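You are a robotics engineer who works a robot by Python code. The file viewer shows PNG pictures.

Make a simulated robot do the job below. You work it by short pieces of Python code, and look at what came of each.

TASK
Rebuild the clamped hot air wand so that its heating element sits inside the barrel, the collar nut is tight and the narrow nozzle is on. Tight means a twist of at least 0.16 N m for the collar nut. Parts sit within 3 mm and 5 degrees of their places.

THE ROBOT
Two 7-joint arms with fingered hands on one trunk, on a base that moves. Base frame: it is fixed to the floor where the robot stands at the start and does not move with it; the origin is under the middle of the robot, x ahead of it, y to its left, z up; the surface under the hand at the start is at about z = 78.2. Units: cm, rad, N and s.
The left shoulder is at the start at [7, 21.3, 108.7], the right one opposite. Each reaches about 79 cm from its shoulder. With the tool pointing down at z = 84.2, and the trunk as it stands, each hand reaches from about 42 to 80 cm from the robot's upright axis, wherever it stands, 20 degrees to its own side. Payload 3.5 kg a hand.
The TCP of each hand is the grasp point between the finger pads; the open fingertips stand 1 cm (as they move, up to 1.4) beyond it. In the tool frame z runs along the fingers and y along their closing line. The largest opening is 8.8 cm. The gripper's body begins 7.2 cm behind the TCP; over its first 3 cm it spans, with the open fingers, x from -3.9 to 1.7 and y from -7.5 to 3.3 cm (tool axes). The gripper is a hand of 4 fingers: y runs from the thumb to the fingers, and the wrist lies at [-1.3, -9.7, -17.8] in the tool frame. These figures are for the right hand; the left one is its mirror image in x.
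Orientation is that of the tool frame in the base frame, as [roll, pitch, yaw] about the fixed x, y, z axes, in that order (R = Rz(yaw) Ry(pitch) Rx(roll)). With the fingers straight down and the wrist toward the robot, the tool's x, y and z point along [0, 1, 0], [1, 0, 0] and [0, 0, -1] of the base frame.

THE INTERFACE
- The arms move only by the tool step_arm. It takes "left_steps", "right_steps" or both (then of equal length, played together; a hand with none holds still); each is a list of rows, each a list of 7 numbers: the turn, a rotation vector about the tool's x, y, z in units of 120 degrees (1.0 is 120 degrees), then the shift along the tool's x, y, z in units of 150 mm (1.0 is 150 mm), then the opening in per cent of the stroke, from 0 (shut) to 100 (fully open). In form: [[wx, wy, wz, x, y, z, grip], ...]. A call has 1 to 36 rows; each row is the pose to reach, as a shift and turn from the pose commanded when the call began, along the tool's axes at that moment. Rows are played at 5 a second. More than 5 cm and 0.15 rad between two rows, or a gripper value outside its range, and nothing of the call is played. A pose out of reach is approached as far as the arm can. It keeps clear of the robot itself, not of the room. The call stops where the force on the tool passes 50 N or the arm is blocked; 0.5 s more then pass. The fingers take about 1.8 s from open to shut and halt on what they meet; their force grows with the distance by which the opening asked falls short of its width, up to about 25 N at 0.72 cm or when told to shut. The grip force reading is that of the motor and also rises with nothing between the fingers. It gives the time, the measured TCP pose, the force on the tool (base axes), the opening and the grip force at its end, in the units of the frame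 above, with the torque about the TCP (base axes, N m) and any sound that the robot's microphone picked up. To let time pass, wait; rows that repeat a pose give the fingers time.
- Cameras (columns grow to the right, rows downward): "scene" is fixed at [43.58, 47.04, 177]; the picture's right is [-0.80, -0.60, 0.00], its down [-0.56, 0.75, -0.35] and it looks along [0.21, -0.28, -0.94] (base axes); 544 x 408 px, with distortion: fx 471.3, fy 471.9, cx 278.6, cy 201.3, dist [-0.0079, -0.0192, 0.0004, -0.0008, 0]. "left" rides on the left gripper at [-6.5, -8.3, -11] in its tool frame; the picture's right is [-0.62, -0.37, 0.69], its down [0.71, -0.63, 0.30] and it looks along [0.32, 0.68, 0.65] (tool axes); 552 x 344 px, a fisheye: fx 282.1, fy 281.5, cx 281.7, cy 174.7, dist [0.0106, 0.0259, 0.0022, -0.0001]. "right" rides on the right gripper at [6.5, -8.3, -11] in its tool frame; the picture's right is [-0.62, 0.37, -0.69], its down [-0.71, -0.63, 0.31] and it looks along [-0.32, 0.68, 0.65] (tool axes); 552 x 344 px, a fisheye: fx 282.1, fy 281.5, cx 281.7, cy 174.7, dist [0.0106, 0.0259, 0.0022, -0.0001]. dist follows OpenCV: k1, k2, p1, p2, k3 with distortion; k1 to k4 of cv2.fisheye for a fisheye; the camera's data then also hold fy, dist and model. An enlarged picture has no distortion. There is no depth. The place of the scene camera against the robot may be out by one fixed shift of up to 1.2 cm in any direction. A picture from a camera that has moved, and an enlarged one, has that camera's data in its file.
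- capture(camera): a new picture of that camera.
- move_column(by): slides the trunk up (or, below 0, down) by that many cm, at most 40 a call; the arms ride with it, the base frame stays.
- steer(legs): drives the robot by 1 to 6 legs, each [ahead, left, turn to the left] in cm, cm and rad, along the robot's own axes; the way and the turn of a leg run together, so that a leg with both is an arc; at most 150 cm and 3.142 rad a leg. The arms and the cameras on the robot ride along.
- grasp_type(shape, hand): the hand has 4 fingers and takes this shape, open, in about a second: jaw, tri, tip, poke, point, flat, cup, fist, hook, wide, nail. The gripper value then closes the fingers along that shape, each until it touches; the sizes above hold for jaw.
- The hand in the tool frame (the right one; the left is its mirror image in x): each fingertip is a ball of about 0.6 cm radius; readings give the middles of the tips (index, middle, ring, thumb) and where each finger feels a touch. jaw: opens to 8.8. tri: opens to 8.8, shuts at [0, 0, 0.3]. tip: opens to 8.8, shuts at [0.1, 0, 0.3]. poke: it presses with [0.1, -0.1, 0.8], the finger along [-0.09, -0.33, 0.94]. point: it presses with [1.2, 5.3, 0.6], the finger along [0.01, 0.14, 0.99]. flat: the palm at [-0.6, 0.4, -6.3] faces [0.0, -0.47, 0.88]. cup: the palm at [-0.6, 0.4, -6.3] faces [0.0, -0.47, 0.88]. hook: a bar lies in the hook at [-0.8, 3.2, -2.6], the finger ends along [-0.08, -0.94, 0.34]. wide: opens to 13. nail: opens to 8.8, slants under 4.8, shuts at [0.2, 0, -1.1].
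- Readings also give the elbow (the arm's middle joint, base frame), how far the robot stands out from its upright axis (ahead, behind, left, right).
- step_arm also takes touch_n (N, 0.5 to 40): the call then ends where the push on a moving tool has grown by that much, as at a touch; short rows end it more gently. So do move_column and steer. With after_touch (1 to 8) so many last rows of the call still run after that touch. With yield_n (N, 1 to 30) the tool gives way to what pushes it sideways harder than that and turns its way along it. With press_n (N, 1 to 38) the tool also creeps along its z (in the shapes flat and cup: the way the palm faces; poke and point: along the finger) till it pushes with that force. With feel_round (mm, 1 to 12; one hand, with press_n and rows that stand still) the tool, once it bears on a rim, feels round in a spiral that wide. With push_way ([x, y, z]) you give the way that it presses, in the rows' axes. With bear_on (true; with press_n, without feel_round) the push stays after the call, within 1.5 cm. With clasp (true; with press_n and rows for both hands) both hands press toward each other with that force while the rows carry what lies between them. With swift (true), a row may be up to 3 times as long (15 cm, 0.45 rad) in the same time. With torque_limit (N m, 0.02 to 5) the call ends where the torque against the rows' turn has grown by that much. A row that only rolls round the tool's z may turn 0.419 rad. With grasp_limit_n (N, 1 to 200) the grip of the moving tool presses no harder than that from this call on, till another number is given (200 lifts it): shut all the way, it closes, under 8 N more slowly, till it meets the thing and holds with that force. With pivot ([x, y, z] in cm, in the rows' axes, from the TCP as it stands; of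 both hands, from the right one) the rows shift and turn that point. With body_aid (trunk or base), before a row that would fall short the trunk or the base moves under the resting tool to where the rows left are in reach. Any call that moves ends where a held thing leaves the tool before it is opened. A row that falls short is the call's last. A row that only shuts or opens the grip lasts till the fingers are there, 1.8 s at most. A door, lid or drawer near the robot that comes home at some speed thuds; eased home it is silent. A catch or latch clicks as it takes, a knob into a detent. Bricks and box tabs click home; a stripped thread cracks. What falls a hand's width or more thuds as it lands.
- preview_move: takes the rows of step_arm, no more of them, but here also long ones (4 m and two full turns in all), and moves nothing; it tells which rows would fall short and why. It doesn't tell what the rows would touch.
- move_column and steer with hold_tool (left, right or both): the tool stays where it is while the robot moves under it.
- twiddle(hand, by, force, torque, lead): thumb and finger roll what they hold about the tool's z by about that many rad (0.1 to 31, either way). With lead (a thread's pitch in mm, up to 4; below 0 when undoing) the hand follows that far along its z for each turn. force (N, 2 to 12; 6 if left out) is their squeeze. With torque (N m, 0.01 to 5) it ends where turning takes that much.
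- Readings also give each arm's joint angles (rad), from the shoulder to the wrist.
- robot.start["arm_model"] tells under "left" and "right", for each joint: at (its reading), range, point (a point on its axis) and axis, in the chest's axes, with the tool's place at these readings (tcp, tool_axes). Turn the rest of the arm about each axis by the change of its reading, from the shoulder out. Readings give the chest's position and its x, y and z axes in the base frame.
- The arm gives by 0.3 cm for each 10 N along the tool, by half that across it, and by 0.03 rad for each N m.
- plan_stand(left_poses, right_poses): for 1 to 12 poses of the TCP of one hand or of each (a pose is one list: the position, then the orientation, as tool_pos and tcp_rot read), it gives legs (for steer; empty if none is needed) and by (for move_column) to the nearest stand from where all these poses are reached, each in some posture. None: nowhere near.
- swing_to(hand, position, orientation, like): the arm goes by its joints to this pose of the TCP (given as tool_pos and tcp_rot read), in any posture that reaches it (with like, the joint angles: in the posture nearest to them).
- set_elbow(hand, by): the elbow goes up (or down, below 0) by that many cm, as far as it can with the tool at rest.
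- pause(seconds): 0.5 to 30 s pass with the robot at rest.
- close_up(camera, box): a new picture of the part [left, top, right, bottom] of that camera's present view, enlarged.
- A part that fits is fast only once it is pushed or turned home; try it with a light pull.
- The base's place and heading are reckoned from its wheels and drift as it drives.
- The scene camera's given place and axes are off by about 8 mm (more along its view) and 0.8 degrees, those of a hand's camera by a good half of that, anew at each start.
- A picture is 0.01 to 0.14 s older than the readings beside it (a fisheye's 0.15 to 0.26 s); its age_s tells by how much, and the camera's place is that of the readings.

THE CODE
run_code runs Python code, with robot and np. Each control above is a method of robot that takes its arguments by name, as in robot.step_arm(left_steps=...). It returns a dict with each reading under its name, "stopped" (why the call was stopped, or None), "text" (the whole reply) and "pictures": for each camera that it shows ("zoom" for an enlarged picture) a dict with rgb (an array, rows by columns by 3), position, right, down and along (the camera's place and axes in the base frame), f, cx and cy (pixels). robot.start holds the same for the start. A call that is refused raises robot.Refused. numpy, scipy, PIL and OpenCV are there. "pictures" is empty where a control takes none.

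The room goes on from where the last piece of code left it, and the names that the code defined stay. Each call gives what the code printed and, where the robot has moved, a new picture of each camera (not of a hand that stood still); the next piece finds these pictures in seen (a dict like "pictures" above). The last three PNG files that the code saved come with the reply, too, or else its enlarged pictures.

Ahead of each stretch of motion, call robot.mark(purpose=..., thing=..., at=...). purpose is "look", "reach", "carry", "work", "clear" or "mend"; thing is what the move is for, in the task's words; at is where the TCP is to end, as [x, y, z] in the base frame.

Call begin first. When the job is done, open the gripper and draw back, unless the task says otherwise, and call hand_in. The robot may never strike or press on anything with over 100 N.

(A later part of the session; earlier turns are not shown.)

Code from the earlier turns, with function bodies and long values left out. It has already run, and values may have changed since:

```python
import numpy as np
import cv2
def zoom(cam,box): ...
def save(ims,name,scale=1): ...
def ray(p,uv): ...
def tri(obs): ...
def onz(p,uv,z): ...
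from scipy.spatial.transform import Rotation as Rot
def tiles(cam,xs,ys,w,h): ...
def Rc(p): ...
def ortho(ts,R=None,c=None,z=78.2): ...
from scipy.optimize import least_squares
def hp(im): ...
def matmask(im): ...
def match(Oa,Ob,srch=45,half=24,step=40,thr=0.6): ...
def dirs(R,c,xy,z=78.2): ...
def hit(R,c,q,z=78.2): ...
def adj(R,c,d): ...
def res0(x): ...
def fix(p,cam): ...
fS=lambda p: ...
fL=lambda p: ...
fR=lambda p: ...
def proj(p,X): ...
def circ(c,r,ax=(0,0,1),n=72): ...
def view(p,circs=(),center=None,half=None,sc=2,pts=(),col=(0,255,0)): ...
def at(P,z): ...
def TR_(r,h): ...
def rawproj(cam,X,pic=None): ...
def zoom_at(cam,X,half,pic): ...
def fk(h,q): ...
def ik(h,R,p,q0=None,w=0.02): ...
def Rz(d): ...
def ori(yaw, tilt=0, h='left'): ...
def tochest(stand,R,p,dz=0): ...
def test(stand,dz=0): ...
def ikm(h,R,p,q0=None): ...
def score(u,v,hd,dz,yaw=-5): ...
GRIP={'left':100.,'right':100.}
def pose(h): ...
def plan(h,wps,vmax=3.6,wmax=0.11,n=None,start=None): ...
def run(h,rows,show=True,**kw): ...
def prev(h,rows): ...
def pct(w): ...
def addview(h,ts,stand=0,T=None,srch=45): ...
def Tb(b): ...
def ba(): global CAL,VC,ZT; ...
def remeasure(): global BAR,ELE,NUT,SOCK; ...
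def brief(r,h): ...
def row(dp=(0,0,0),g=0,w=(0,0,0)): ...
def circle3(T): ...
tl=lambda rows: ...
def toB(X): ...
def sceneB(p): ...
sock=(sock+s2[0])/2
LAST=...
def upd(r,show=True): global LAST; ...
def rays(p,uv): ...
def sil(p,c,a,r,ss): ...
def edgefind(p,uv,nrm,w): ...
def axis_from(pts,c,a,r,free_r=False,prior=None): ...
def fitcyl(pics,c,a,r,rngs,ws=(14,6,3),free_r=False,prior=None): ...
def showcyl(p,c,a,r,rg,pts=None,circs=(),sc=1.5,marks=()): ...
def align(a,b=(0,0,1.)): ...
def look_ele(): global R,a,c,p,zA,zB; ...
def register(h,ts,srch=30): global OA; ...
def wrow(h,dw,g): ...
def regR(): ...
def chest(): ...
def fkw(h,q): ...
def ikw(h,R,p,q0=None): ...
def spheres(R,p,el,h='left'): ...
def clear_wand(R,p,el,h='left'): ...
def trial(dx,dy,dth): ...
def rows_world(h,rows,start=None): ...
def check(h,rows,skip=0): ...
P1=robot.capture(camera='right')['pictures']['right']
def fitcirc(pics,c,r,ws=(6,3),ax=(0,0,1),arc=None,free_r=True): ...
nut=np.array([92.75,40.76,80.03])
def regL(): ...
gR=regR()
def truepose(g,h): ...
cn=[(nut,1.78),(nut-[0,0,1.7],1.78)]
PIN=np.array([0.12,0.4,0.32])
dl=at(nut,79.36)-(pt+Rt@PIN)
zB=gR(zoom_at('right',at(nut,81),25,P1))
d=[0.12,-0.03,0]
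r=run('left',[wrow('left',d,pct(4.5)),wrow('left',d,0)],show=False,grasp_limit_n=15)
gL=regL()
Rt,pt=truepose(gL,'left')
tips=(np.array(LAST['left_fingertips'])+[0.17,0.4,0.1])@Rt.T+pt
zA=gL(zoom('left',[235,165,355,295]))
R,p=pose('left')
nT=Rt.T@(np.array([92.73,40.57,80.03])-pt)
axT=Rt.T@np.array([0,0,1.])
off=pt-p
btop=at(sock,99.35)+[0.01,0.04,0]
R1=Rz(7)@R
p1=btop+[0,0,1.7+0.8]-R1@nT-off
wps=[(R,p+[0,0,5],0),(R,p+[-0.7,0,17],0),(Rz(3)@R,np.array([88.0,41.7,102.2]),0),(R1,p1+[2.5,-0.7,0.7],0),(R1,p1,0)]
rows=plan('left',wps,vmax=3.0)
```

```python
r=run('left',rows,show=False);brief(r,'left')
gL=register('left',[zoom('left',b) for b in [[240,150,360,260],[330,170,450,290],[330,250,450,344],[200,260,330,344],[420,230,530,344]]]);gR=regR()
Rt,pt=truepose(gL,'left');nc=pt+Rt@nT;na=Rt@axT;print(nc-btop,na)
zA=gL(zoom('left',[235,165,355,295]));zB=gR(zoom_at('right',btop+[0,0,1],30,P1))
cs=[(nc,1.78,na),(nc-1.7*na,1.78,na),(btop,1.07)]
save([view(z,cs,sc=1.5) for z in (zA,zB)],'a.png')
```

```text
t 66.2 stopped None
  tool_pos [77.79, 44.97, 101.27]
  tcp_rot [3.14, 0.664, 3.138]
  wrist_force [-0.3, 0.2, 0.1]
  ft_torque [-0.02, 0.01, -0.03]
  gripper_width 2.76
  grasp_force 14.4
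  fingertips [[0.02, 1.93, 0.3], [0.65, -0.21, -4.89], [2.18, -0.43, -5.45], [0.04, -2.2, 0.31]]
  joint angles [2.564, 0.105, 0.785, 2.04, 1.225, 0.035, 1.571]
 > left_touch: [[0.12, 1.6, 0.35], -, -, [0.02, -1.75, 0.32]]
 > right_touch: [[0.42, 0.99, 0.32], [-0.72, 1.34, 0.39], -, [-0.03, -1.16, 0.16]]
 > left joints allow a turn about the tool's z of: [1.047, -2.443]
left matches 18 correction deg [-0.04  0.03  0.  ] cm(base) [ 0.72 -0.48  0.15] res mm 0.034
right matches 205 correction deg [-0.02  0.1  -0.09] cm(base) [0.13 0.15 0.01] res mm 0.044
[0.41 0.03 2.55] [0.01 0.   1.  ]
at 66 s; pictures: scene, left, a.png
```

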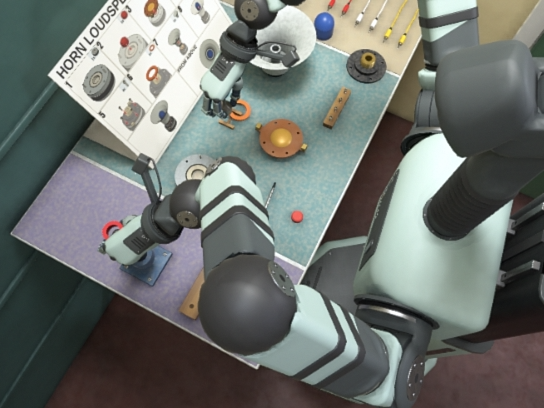

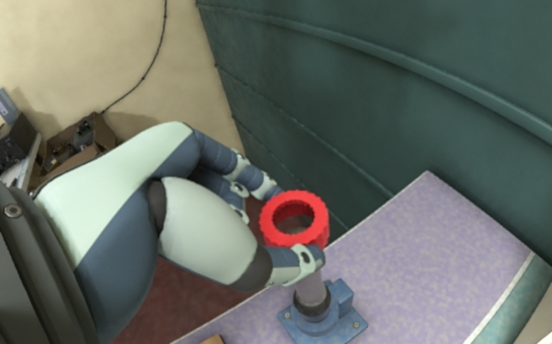

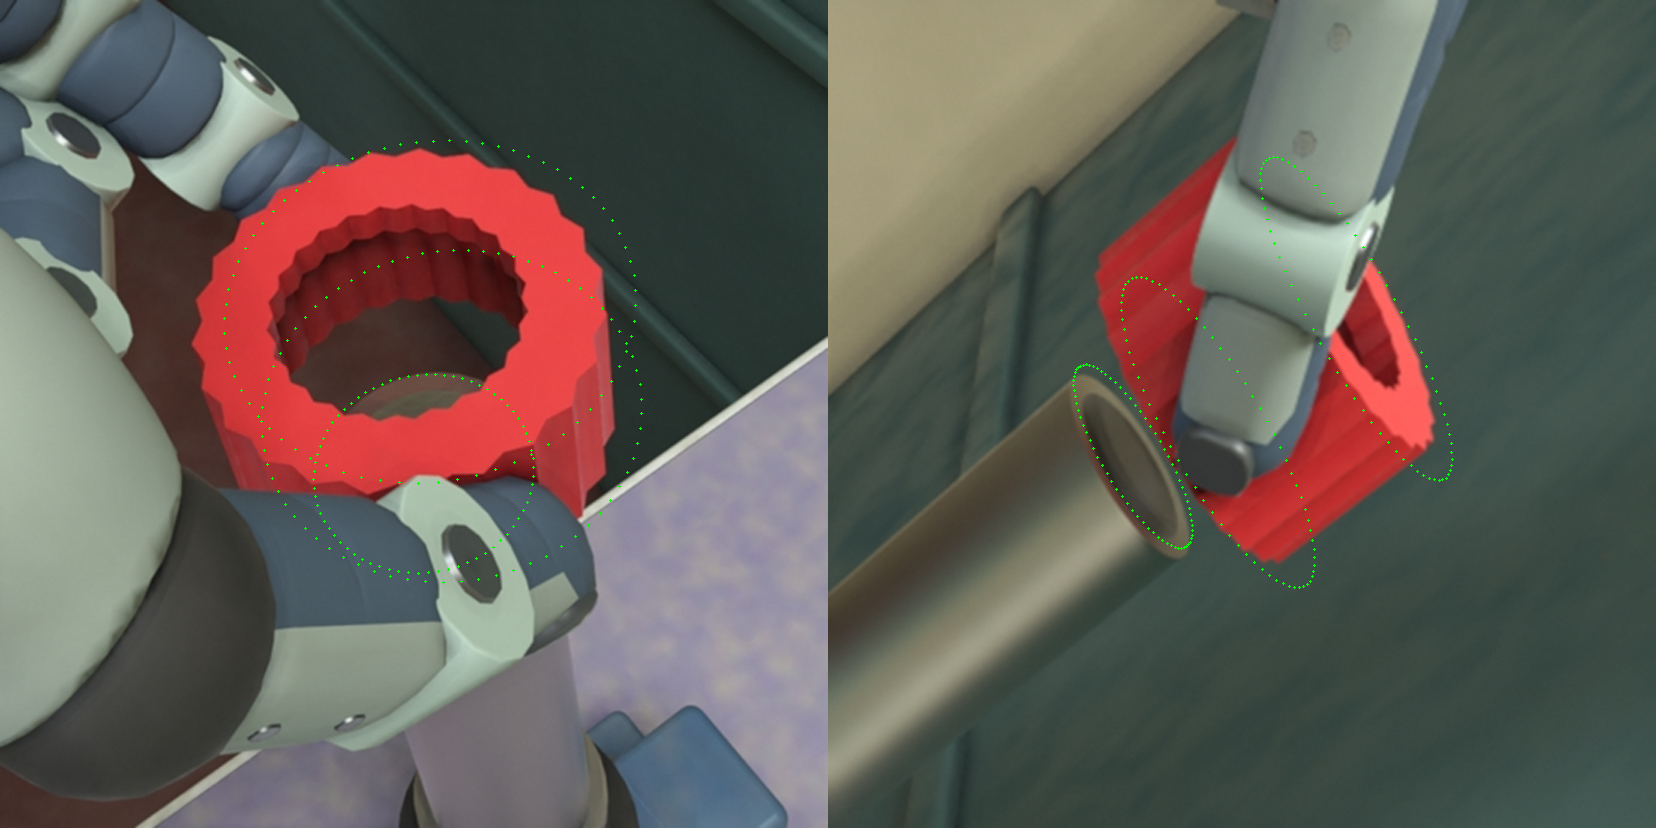

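```python
def fitnut(zA,zB,nc,na,w=(22,10,6),show=True):
    RO,RI,HN=1.735,1.125,1.7
    def contour(mask,valid):
        cs,_=cv2.findContours(mask.astype(np.uint8),cv2.RETR_LIST,cv2.CHAIN_APPROX_NONE)
        q=np.concatenate([k[:,0] for k in cs if len(k)>60]).astype(float);return q[valid[q[:,1].astype(int),q[:,0].astype(int)]]
    def red(im):
        im=cv2.GaussianBlur(im,(0,0),0.8).astype(float);return (im[...,0]>1.55*im[...,1]+12)&(im[...,0]>1.45*im[...,2]+12),im
    mA,iA=red(zA['rgb']);lev=np.percentile(iA[...,0][mA],75);top=mA&(iA[...,0]>lev-22)
    top=cv2.morphologyEx(top.astype(np.uint8),cv2.MORPH_OPEN,np.ones((5,5),np.uint8))>0
    qa=contour(top,np.ones_like(top))[::2];dA=rays(zA,qa)
    if zB is not None:
        mB,_=red(zB['rgb']);qb=contour(mB,np.ones_like(mB))[::2];dB=rays(zB,qb)
    e1=np.cross(na,[0,1,0.]);e1/=np.linalg.norm(e1);e2=np.cross(na,e1)
    def un(x): a=na+x[3]*e1+x[4]*e2;return nc+x[:3],a/np.linalg.norm(a)
    def f(x):
        c,a=un(x);t=((c-zA['position'])@a)/(dA@a);rr=np.linalg.norm(zA['position']+dA*t[:,None]-c,axis=1)
        o=[np.where(rr>1.43,rr-RO,rr-RI)]
        if zB is not None:
            H=cv2.convexHull(proj(zB,np.r_[circ(c,1.77,a,120),circ(c-HN*a,1.77,a,120)]).astype(np.float32))[:,0].astype(float)
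            E=np.roll(H,-1,0)-H;N=np.c_[E[:,1],-E[:,0]];N/=np.linalg.norm(N,axis=1,keepdims=True)
            if ((H.mean(0)-H[0])@N[0])>0:N=-N
            Hf=proj(zB,np.r_[circ(c,1.77,a,120),circ(c-HN*a,1.77,a,120)]);an=np.linspace(0,2*np.pi,360,endpoint=False);N=np.c_[np.cos(an),np.sin(an)]
            d=(qb@N.T-(Hf@N.T).max(0)).max(1);sc=((c-zB['position'])@zB['along'])/zB['f'];o.append(d*sc)
        return np.r_[np.concatenate(o),x*0.01]
    x=np.zeros(5)
    for fs in (0.15,0.05): x=least_squares(f,x,loss='cauchy',f_scale=fs,diff_step=None).x
    c,a=un(x)
    if show:
        cs=[(c,1.78,a),(c,1.12,a),(c-HN*a,1.78,a),(btop,1.07)]
        save([view(z,cs,sc=1.5) for z in (zA,zB) if z is not None],'a.png')
    return c,a
zB3=gR(zoom_at('right',at(sock,95),44,P1));zA3=gL(zoom('left',[275,255,355,335]))
cb_,ab,rb,e,pb=fitcyl([zA3,zB3],at(sock,95),[0,0,1.],1.07,[(-4,1.5),(-4,3.8)],ws=(7,4,3),free_r=True);print('barrel',cb_,np.degrees(ab[:2]),rb,e)
btop=cb_+ab*(99.3-95)
nc,na=fitnut(zA,zB,nc-[0.3,0,0],na);print('nut',nc,np.degrees(na[:2]),'offset',nc-btop)
save([showcyl(z,cb_,ab,rb,(-4,4),q[1],[(btop,1.07)],sc=1.2) for z,q in zip((zA3,zB3),pb)],'b.png')
```

```text
barrel [78.19 44.34 95.  ] [-0.9  -2.94] 1.0332880352385867 0.008035385721678834
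nut [ 78.35  44.82 101.84] [ 1.14 -0.2 ] offset [0.23 0.7  2.55]
at 66 s; pictures: a.png, b.png
```

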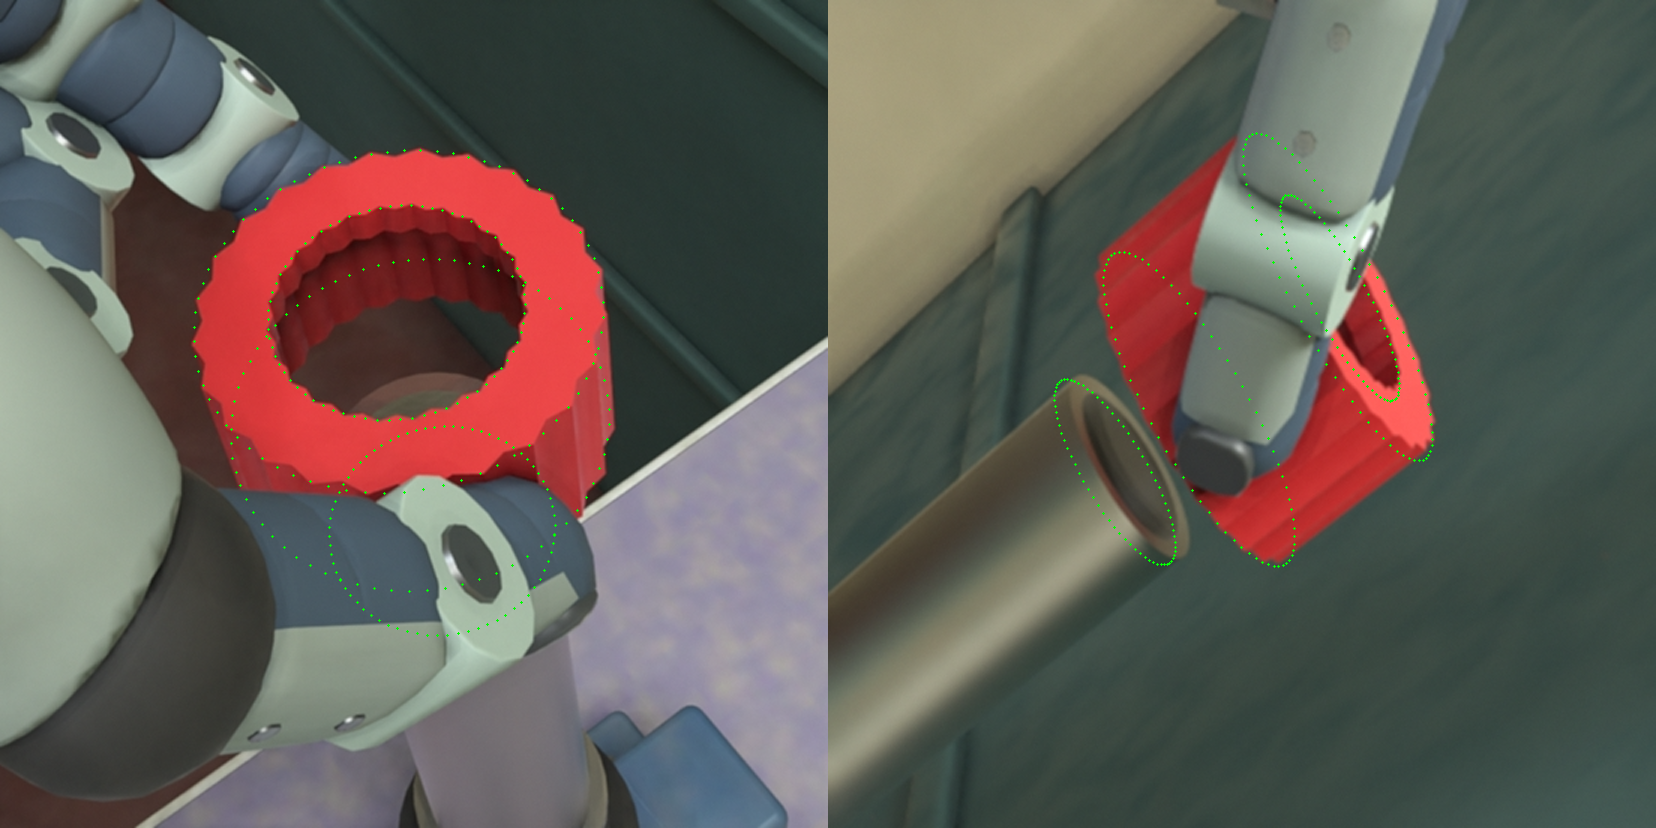

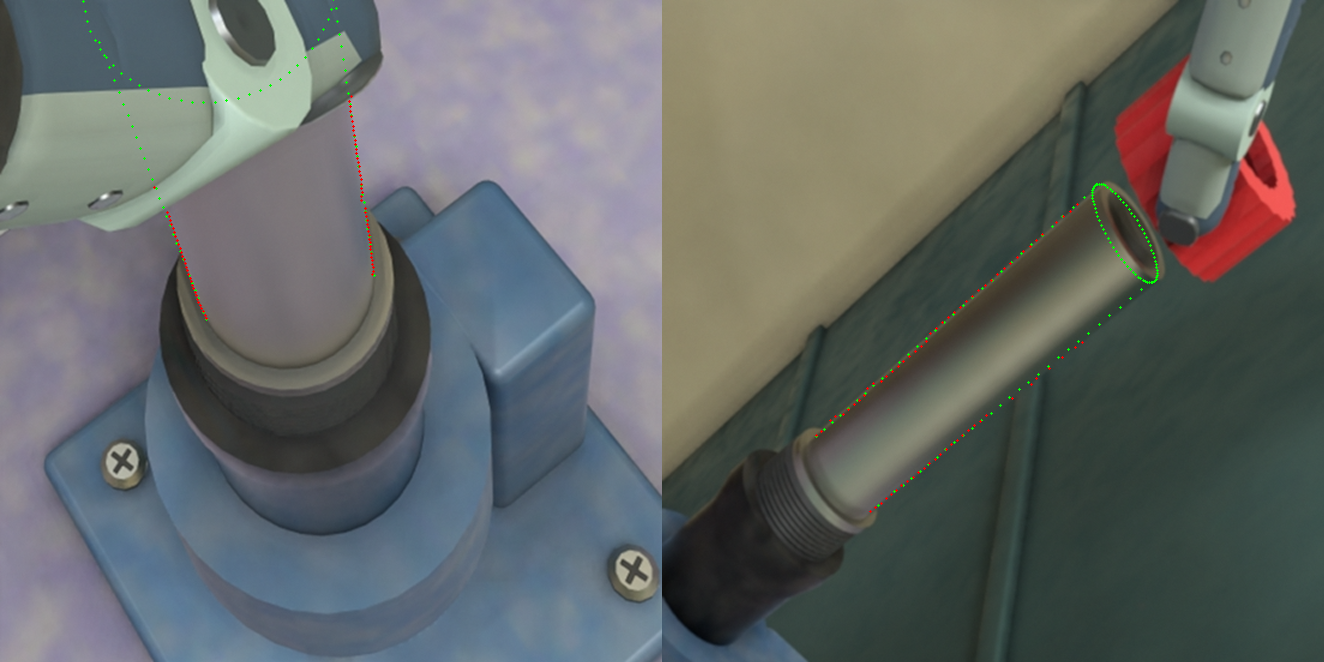

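```python
btop=np.array([78.25,44.71,99.32]);R,p=pose('left')
nT=Rt.T@(nc-pt);axT=Rt.T@na
D=align(na);dxy=np.r_[(btop-nc)[:2],0]+((nc-pt)-D@(nc-pt));print(dxy)
wv=R.T@Rot.from_matrix(D).as_rotvec()
robot.mark(purpose='work',thing='collar nut',at=[float(p[0]+dxy[0]),float(p[1]+dxy[1]),91.0])
zs=np.r_[0.25,0.6,1.0,1.4,1.75,2.0,2.2,2.4,2.6,2.9,np.arange(3.3,9.0,0.48),9.1,9.35,9.6,9.8,10.0,10.2,10.4,10.6,10.8]
rows=[row(R.T@(dxy*min(1,z/0.6)+[0,0,-z]),0,wv*min(1,z/0.6)) for z in zs];print(len(rows))
r=run('left',rows,show=False,touch_n=3);brief(r,'left')
def regL2(): return register('left',[zoom('left',b) for b in [[240,100,360,220],[330,130,450,250],[330,230,450,344],[170,260,330,344],[420,180,530,344]]])
gL=regL2();Rt,pt=truepose(gL,'left');nc=pt+Rt@nT;na=Rt@axT
zA=gL(zoom('left',[235,165,355,295]));zB=gR(zoom_at('right',nc-[0,0,1],26,P1))
print(nc);save([view(z,[(nc,1.78,na),(btop,1.07),(sock,1.3)],sc=1.5) for z in (zA,zB)],'a.png')
```

```text
[-0.09 -0.11  0.  ]
31
t 68.7 stopped stopped in row 10 (left hand): the force on the tool changed by as much as was asked; the commanded pose now lies on the row's line, as far along as the tool got
  tool_pos [77.59, 44.63, 98.73]
  tcp_rot [-3.134, 0.679, -3.138]
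  wrist_force [0.3, 0.0, 2.3]
  ft_torque [0.0, -0.02, -0.03]
  gripper_width 2.89
  grasp_force 15.1
  fingertips [[-0.29, 1.93, 0.28], [0.65, -0.21, -4.89], [2.21, -0.29, -5.56], [-0.09, -2.24, 0.2]]
  joint angles [2.512, 0.08, 0.77, 2.073, 1.216, 0.098, 1.656]
 > left_touch: [[-0.27, 1.63, 0.31], -, -, [-0.03, -1.85, 0.22]]
 > right_touch: [[0.37, 1.02, 0.32], [-0.67, 1.36, 0.28], -, [-0.15, -1.26, 0.19]]
 > left joints allow a turn about the tool's z of: [1.047, -2.443]
 > stopped in row 10 (left hand): the force on the tool changed by as much as was asked; the commanded pose now lies on the row's line, as far along as the tool got
left matches 25 correction deg [-0.04  0.04  0.1 ] cm(base) [ 0.51 -0.34  0.23] res mm 0.04
[77.93 44.62 99.37]
at 69 s; pictures: scene, left, a.png
```

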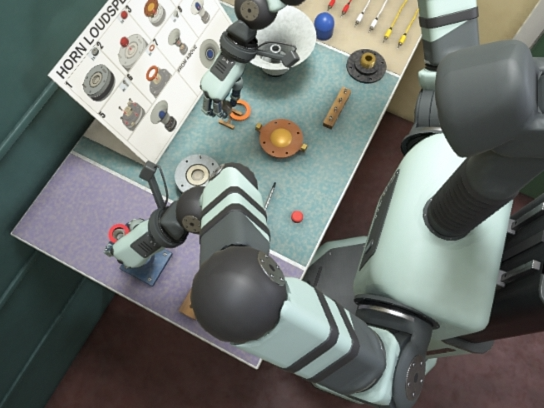

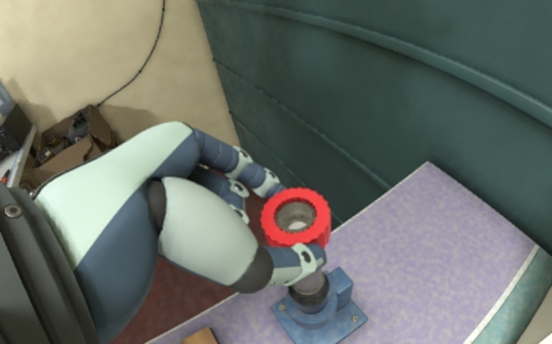

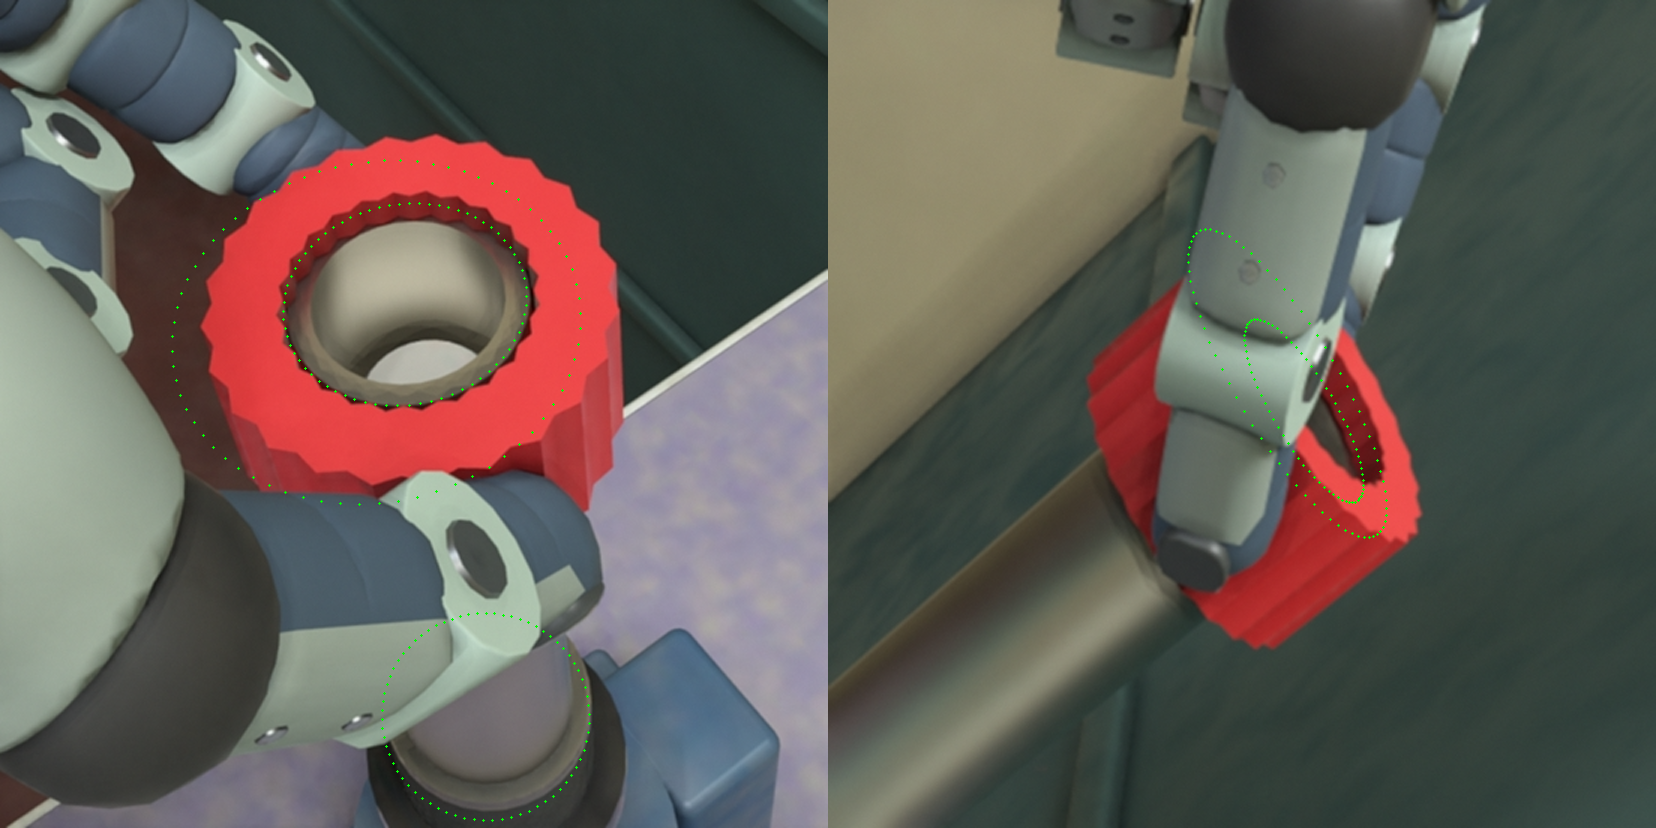

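```python
gR=regR();zB=gR(zoom_at('right',nc-[0,0,1],26,P1))
nc2,na2=fitnut(zA,zB,nc+[0.25,0,0.2],na);print('nut',nc2,np.degrees(na2[:2]),'vs hand model',nc2-nc)
zA4=gL(zoom('left',[268,188,324,240]))
cI,rI,e=fitcirc([zA4],btop,0.85,ws=(25,10,5),free_r=False,arc=lambda X,o:X@o>-100);print(cI,rI,e)
save([view(zA4,[(btop,1.07),(btop,0.85),(nc2-0.3*na2,1.12,na2),(nc2,1.12,na2)],sc=2)],'b.png')
```

```text
right matches 206 correction deg [-0.02  0.1  -0.09] cm(base) [ 0.16  0.16 -0.  ] res mm 0.041
nut [78.24 44.55 99.57] [-0.08 -1.12] vs hand model [ 0.32 -0.07  0.2 ]
[78.25 44.6  99.45] 0.8498418247182334 0.001499707495770275
at 69 s; pictures: a.png, b.png
```

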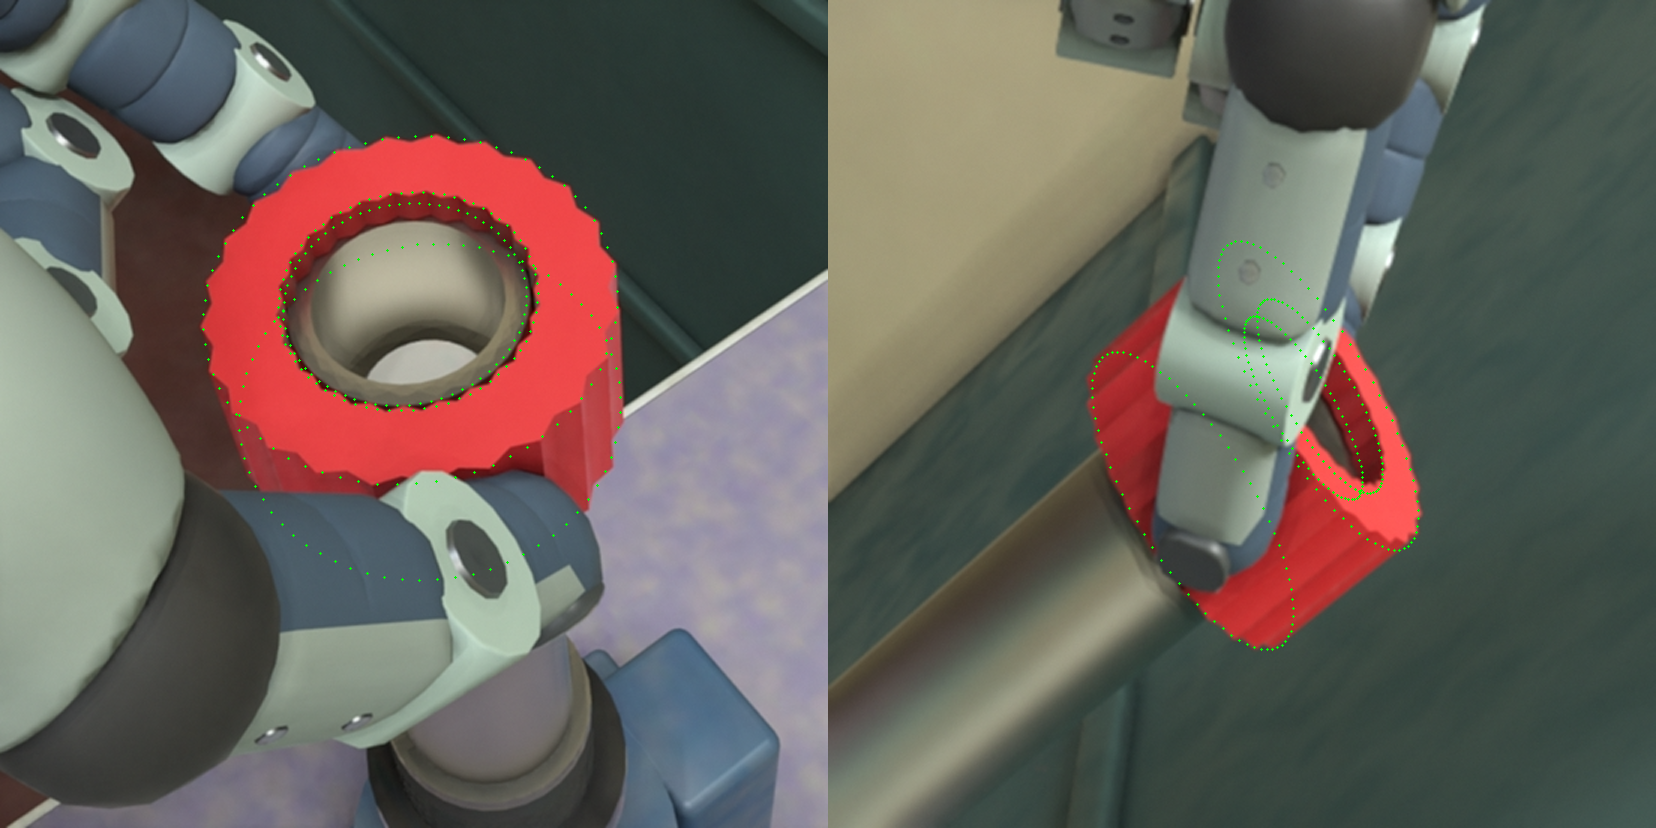

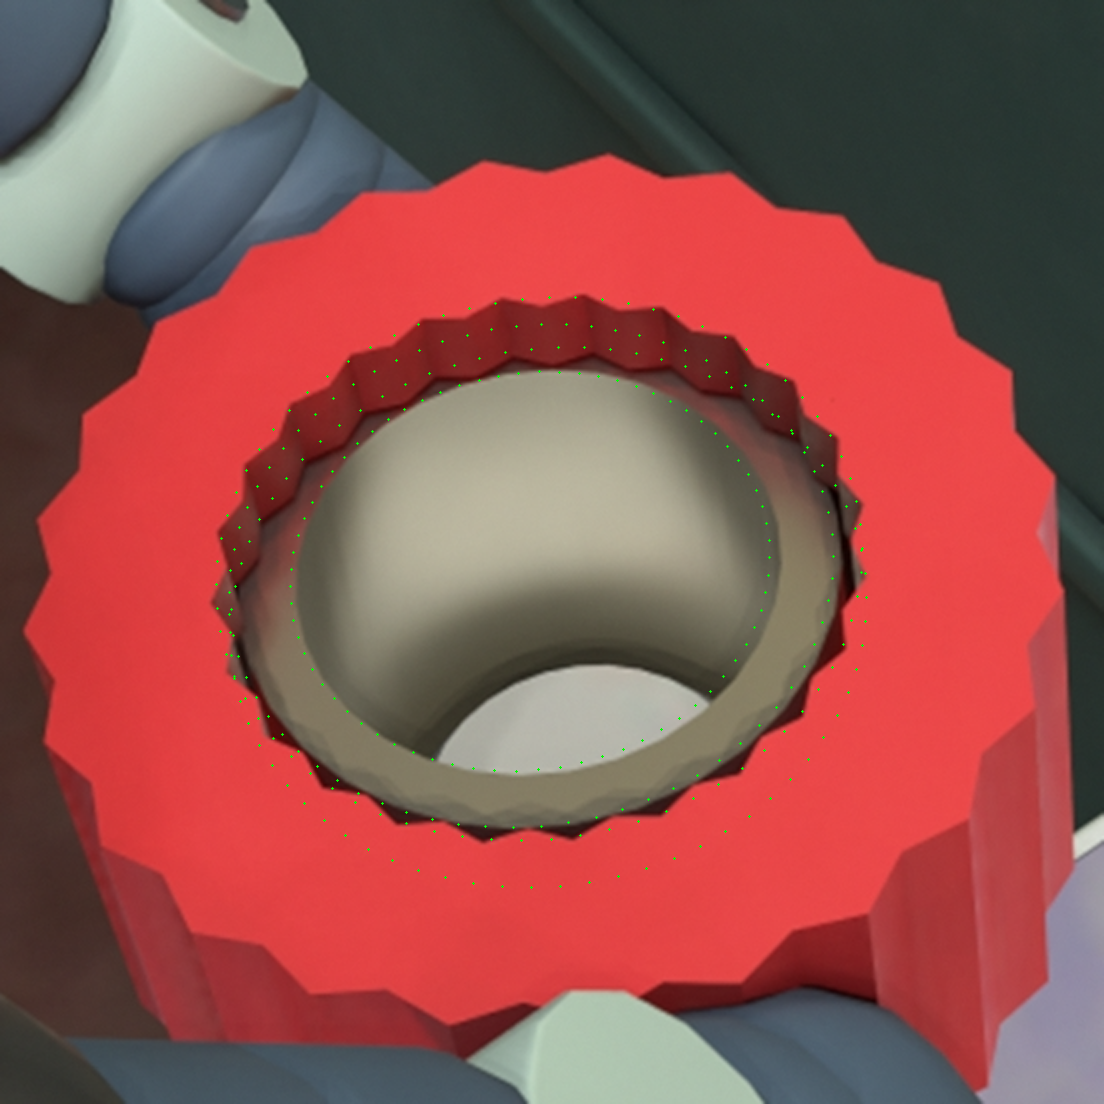

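```python
dxy=np.array([0.24,0.17,0])
zs=np.r_[-0.1,0.1,0.3,0.5,0.75,np.arange(1.15,6.5,0.48),6.7,6.95,7.2,7.4,7.6,7.8,8.0,8.2,8.4]
rows=[wrow('left',dxy*0.6+[0,0,0.25],0),wrow('left',dxy+[0,0,0.25],0)]+[wrow('left',dxy+[0,0,-z],0) for z in zs];print(len(rows))
r=run('left',rows,show=False,touch_n=3);brief(r,'left')
def look_nut(guess=(0,0,0)):
    global gL,Rt,pt,nc,na,zA,zB,nc2,na2
    gL=regL2();Rt,pt=truepose(gL,'left');nc=pt+Rt@nT;na=Rt@axT
    zA=gL(zoom('left',[235,165,355,295]));zB=gR(zoom_at('right',nc-[0,0,1],26,P1))
    nc2,na2=fitnut(zA,zB,nc+guess,na);print('nut',nc2,np.degrees(na2[:2]),'vs hand model',nc2-nc)
look_nut()
```

```text
28
t 70.4 stopped stopped in row 6 (left hand): the force on the tool changed by as much as was asked; the commanded pose now lies on the row's line, as far along as the tool got
  tool_pos [77.85, 44.84, 98.92]
  tcp_rot [-3.134, 0.679, -3.138]
  wrist_force [0.2, -0.6, 1.7]
  ft_torque [-0.02, 0.01, -0.01]
  gripper_width 2.88
  grasp_force 14.8
  fingertips [[-0.1, 1.93, 0.32], [0.65, -0.21, -4.89], [2.21, -0.29, -5.56], [-0.09, -2.24, 0.2]]
  joint angles [2.508, 0.084, 0.763, 2.061, 1.21, 0.101, 1.644]
 > left_touch: [[-0.14, 1.54, 0.31], -, -, [-0.08, -1.76, 0.14]]
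 > right_touch: [[0.43, 1.1, 0.33], [-0.58, 1.41, 0.3], -, [-0.08, -1.19, 0.17]]
 > left joints allow a turn about the tool's z of: [1.047, -2.443]
 > stopped in row 6 (left hand): the force on the tool changed by as much as was asked; the commanded pose now lies on the row's line, as far along as the tool got
left matches 26 correction deg [-0.1   0.03 -0.  ] cm(base) [ 0.53 -0.28  0.15] res mm 0.043
nut [78.58 44.79 99.54] [ 3.44 -0.11] vs hand model [ 0.37 -0.09  0.07]
at 70 s; pictures: scene, a.png
```

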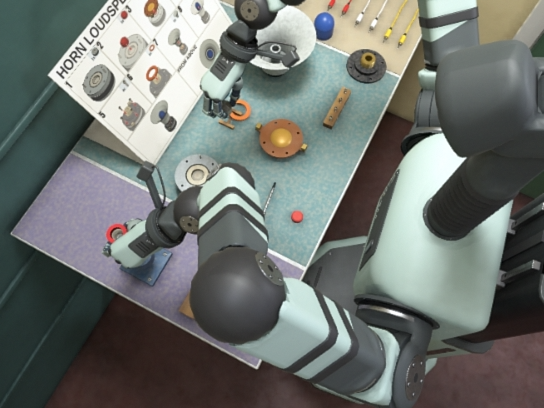

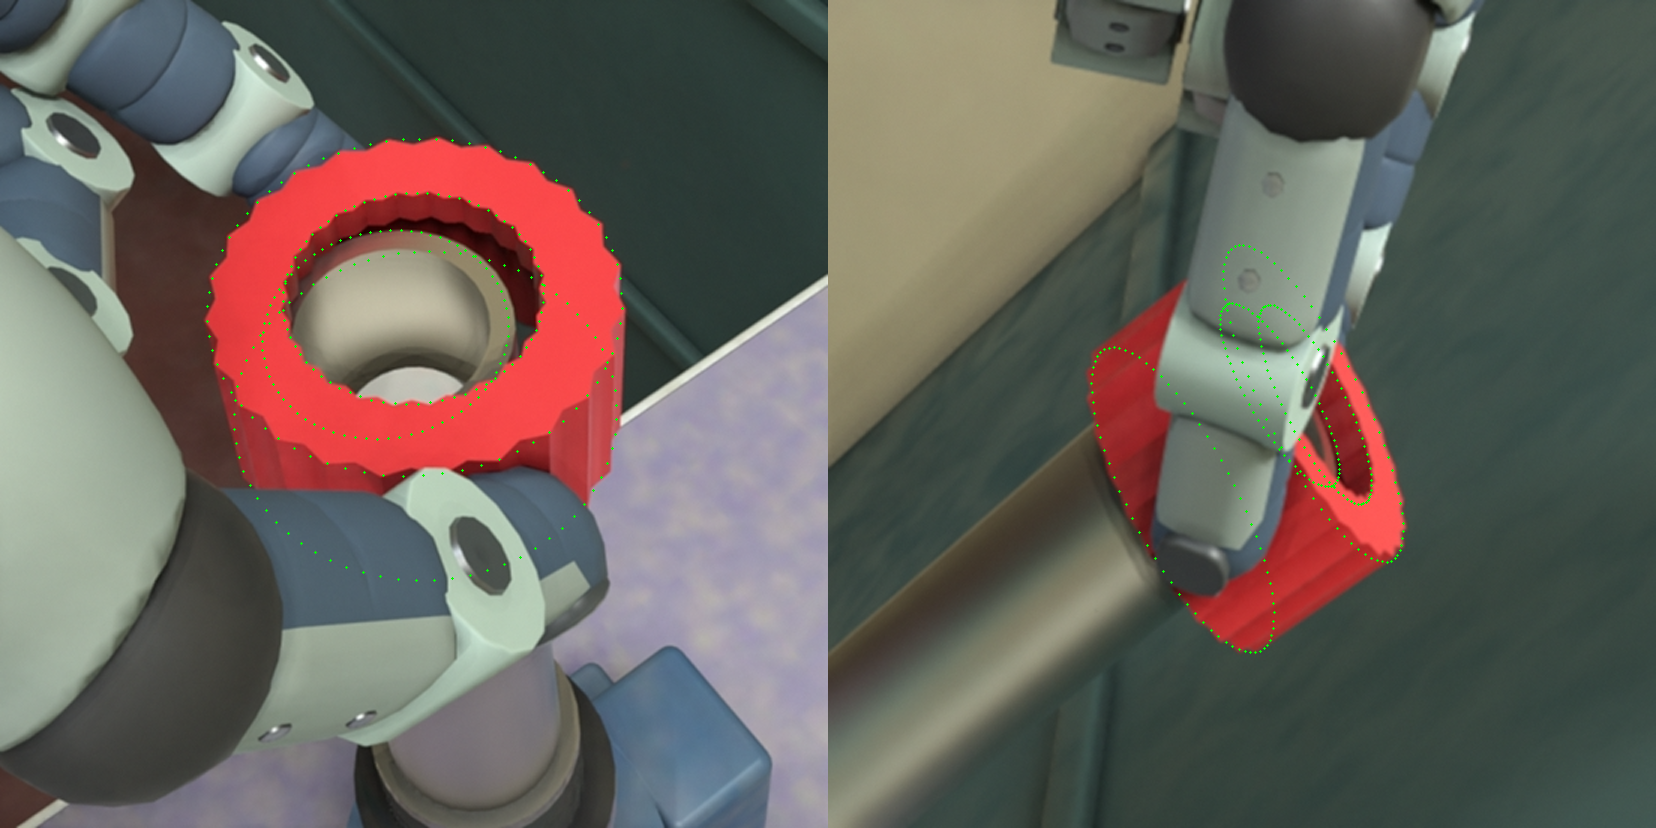

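```python
dxy=np.array([-0.3,-0.07,0])
zs=np.r_[0.05,0.2,0.35,0.5,0.75,np.arange(1.15,6.5,0.48),6.7,6.95,7.2,7.4,7.6,7.8,8.0,8.2,8.4]
rows=[wrow('left',dxy*0.5+[0,0,0.1],0),wrow('left',dxy+[0,0,0.1],0)]+[wrow('left',dxy+[0,0,-z],0) for z in zs];print(len(rows))
r=run('left',rows,show=False,touch_n=3.5);brief(r,'left')
look_nut([0.3,-0.08,0.1])
```

```text
28
t 72.1 stopped stopped in row 6 (left hand): the force on the tool changed by as much as was asked; the commanded pose now lies on the row's line, as far along as the tool got
  tool_pos [77.71, 44.83, 98.63]
  tcp_rot [-3.134, 0.678, -3.139]
  wrist_force [0.5, 0.0, -0.9]
  ft_torque [0.0, -0.02, 0.02]
  gripper_width 2.88
  grasp_force 14.8
  fingertips [[-0.1, 1.93, 0.32], [0.65, -0.21, -4.89], [2.21, -0.29, -5.56], [-0.09, -2.24, 0.2]]
  joint angles [2.508, 0.082, 0.764, 2.072, 1.211, 0.101, 1.655]
 > left_touch: [[-0.13, 1.59, 0.36], -, -, [-0.07, -1.77, 0.24]]
 > right_touch: [[0.42, 1.0, 0.21], [-0.72, 1.35, 0.29], -, [0.02, -1.2, 0.28]]
 > left joints allow a turn about the tool's z of: [1.047, -2.443]
 > stopped in row 6 (left hand): the force on the tool changed by as much as was asked; the commanded pose now lies on the row's line, as far along as the tool got
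left matches 25 correction deg [0.05 0.03 0.05] cm(base) [ 0.36 -0.48  0.26] res mm 0.037
nut [78.32 44.74 99.3 ] [-3.5   0.66] vs hand model [ 0.42  0.04 -0.02]
at 72 s; pictures: scene, a.png
```

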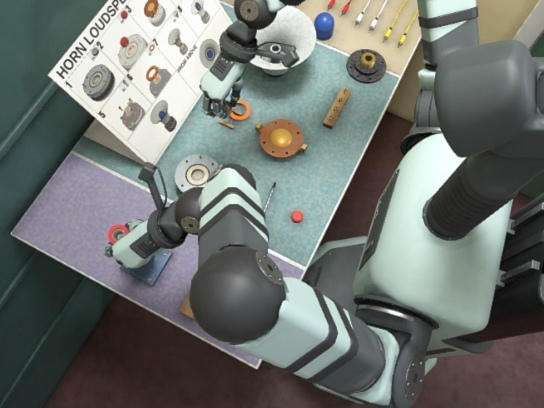

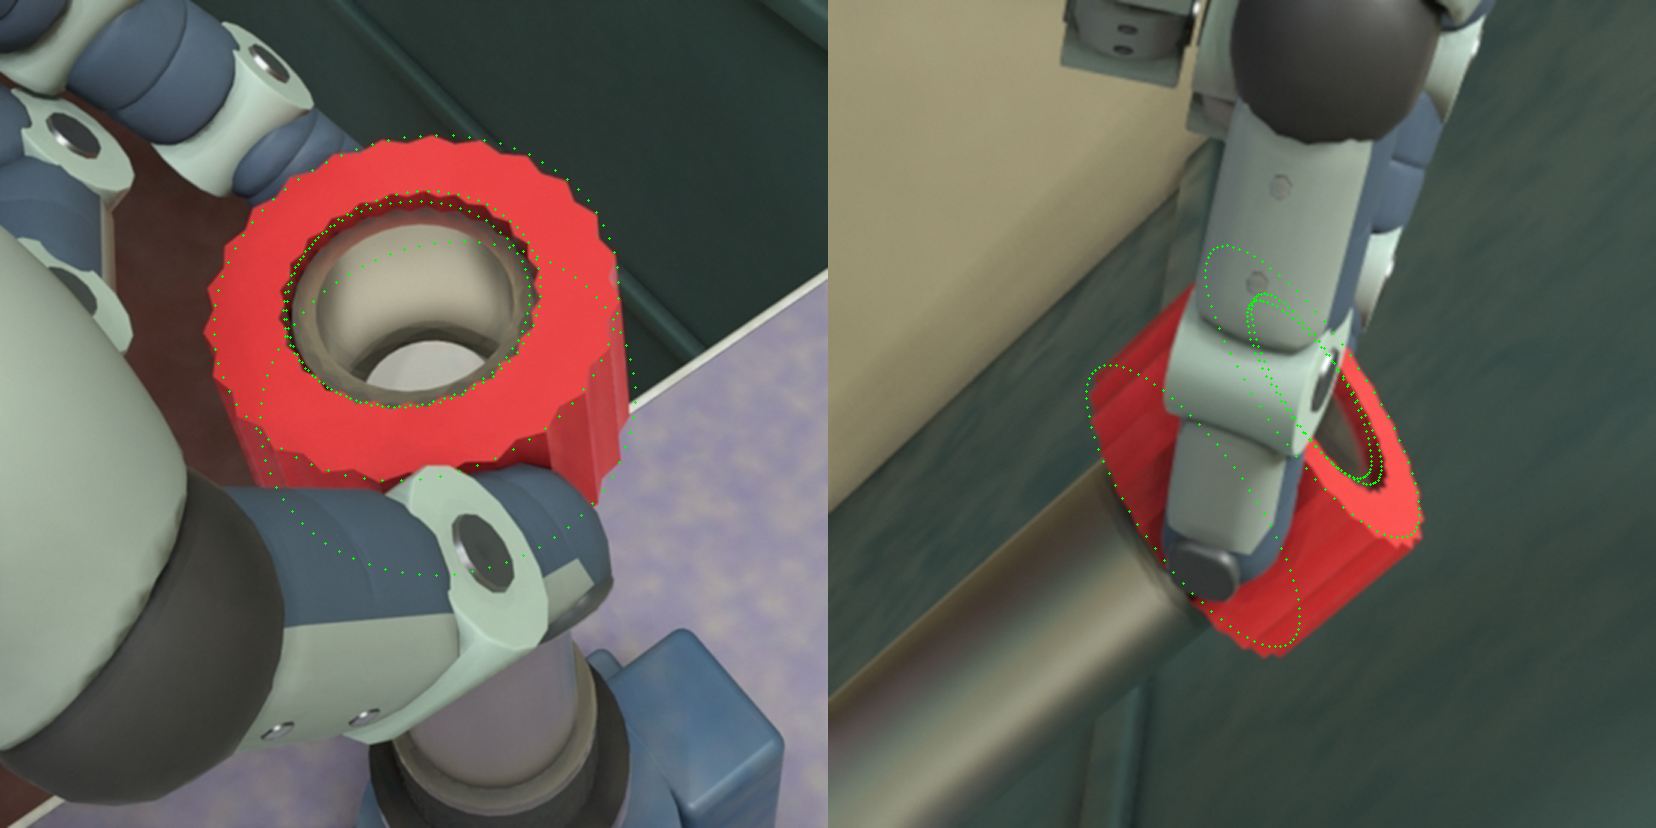

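```python
zs=np.r_[0.25,0.6,np.arange(1.05,6.4,0.48),6.6,6.85,7.05,7.25,7.45,7.65,7.85,8.05,8.25]
rows=[wrow('left',[0.03,0,-z],0) for z in zs];print(len(rows))
r=run('left',rows,show=False,touch_n=5);brief(r,'left')
look_nut([0.35,0,0])
save([zoom('right',[250,0,400,120])],'b.png',1.5)
```

```text
23
t 77.4 stopped stopped in row 23 (left hand): the force on the tool changed by as much as was asked; the commanded pose now lies on the row's line, as far along as the tool got
  tool_pos [77.63, 44.68, 90.92]
  tcp_rot [-3.138, 0.682, 3.141]
  wrist_force [-0.2, 0.5, 0.5]
  ft_torque [0.0, -0.03, -0.02]
  gripper_width 2.88
  grasp_force 14.9
  fingertips [[-0.1, 1.93, 0.32], [0.65, -0.21, -4.89], [2.21, -0.29, -5.56], [-0.09, -2.24, 0.2]]
  joint angles [2.311, -0.012, 0.677, 2.068, 1.192, 0.272, 1.817]
 > left_touch: [[-0.06, 1.57, 0.3], -, -, [-0.08, -1.95, 0.22]]
 > right_touch: [[0.44, 1.05, 0.3], [-0.68, 1.29, 0.24], -, [-0.01, -1.23, 0.18]]
 > left joints allow a turn about the tool's z of: [1.047, -2.443]
 > stopped in row 23 (left hand): the force on the tool changed by as much as was asked; the commanded pose now lies on the row's line, as far along as the tool got
left matches 13 correction deg [-0.05  0.04  0.07] cm(base) [ 0.47 -0.28  0.17] res mm 0.073
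nut [78.28 44.64 91.64] [-3.06  4.78] vs hand model [ 0.36 -0.1   0.13]
at 77 s; pictures: scene, left, a.png, b.png
```

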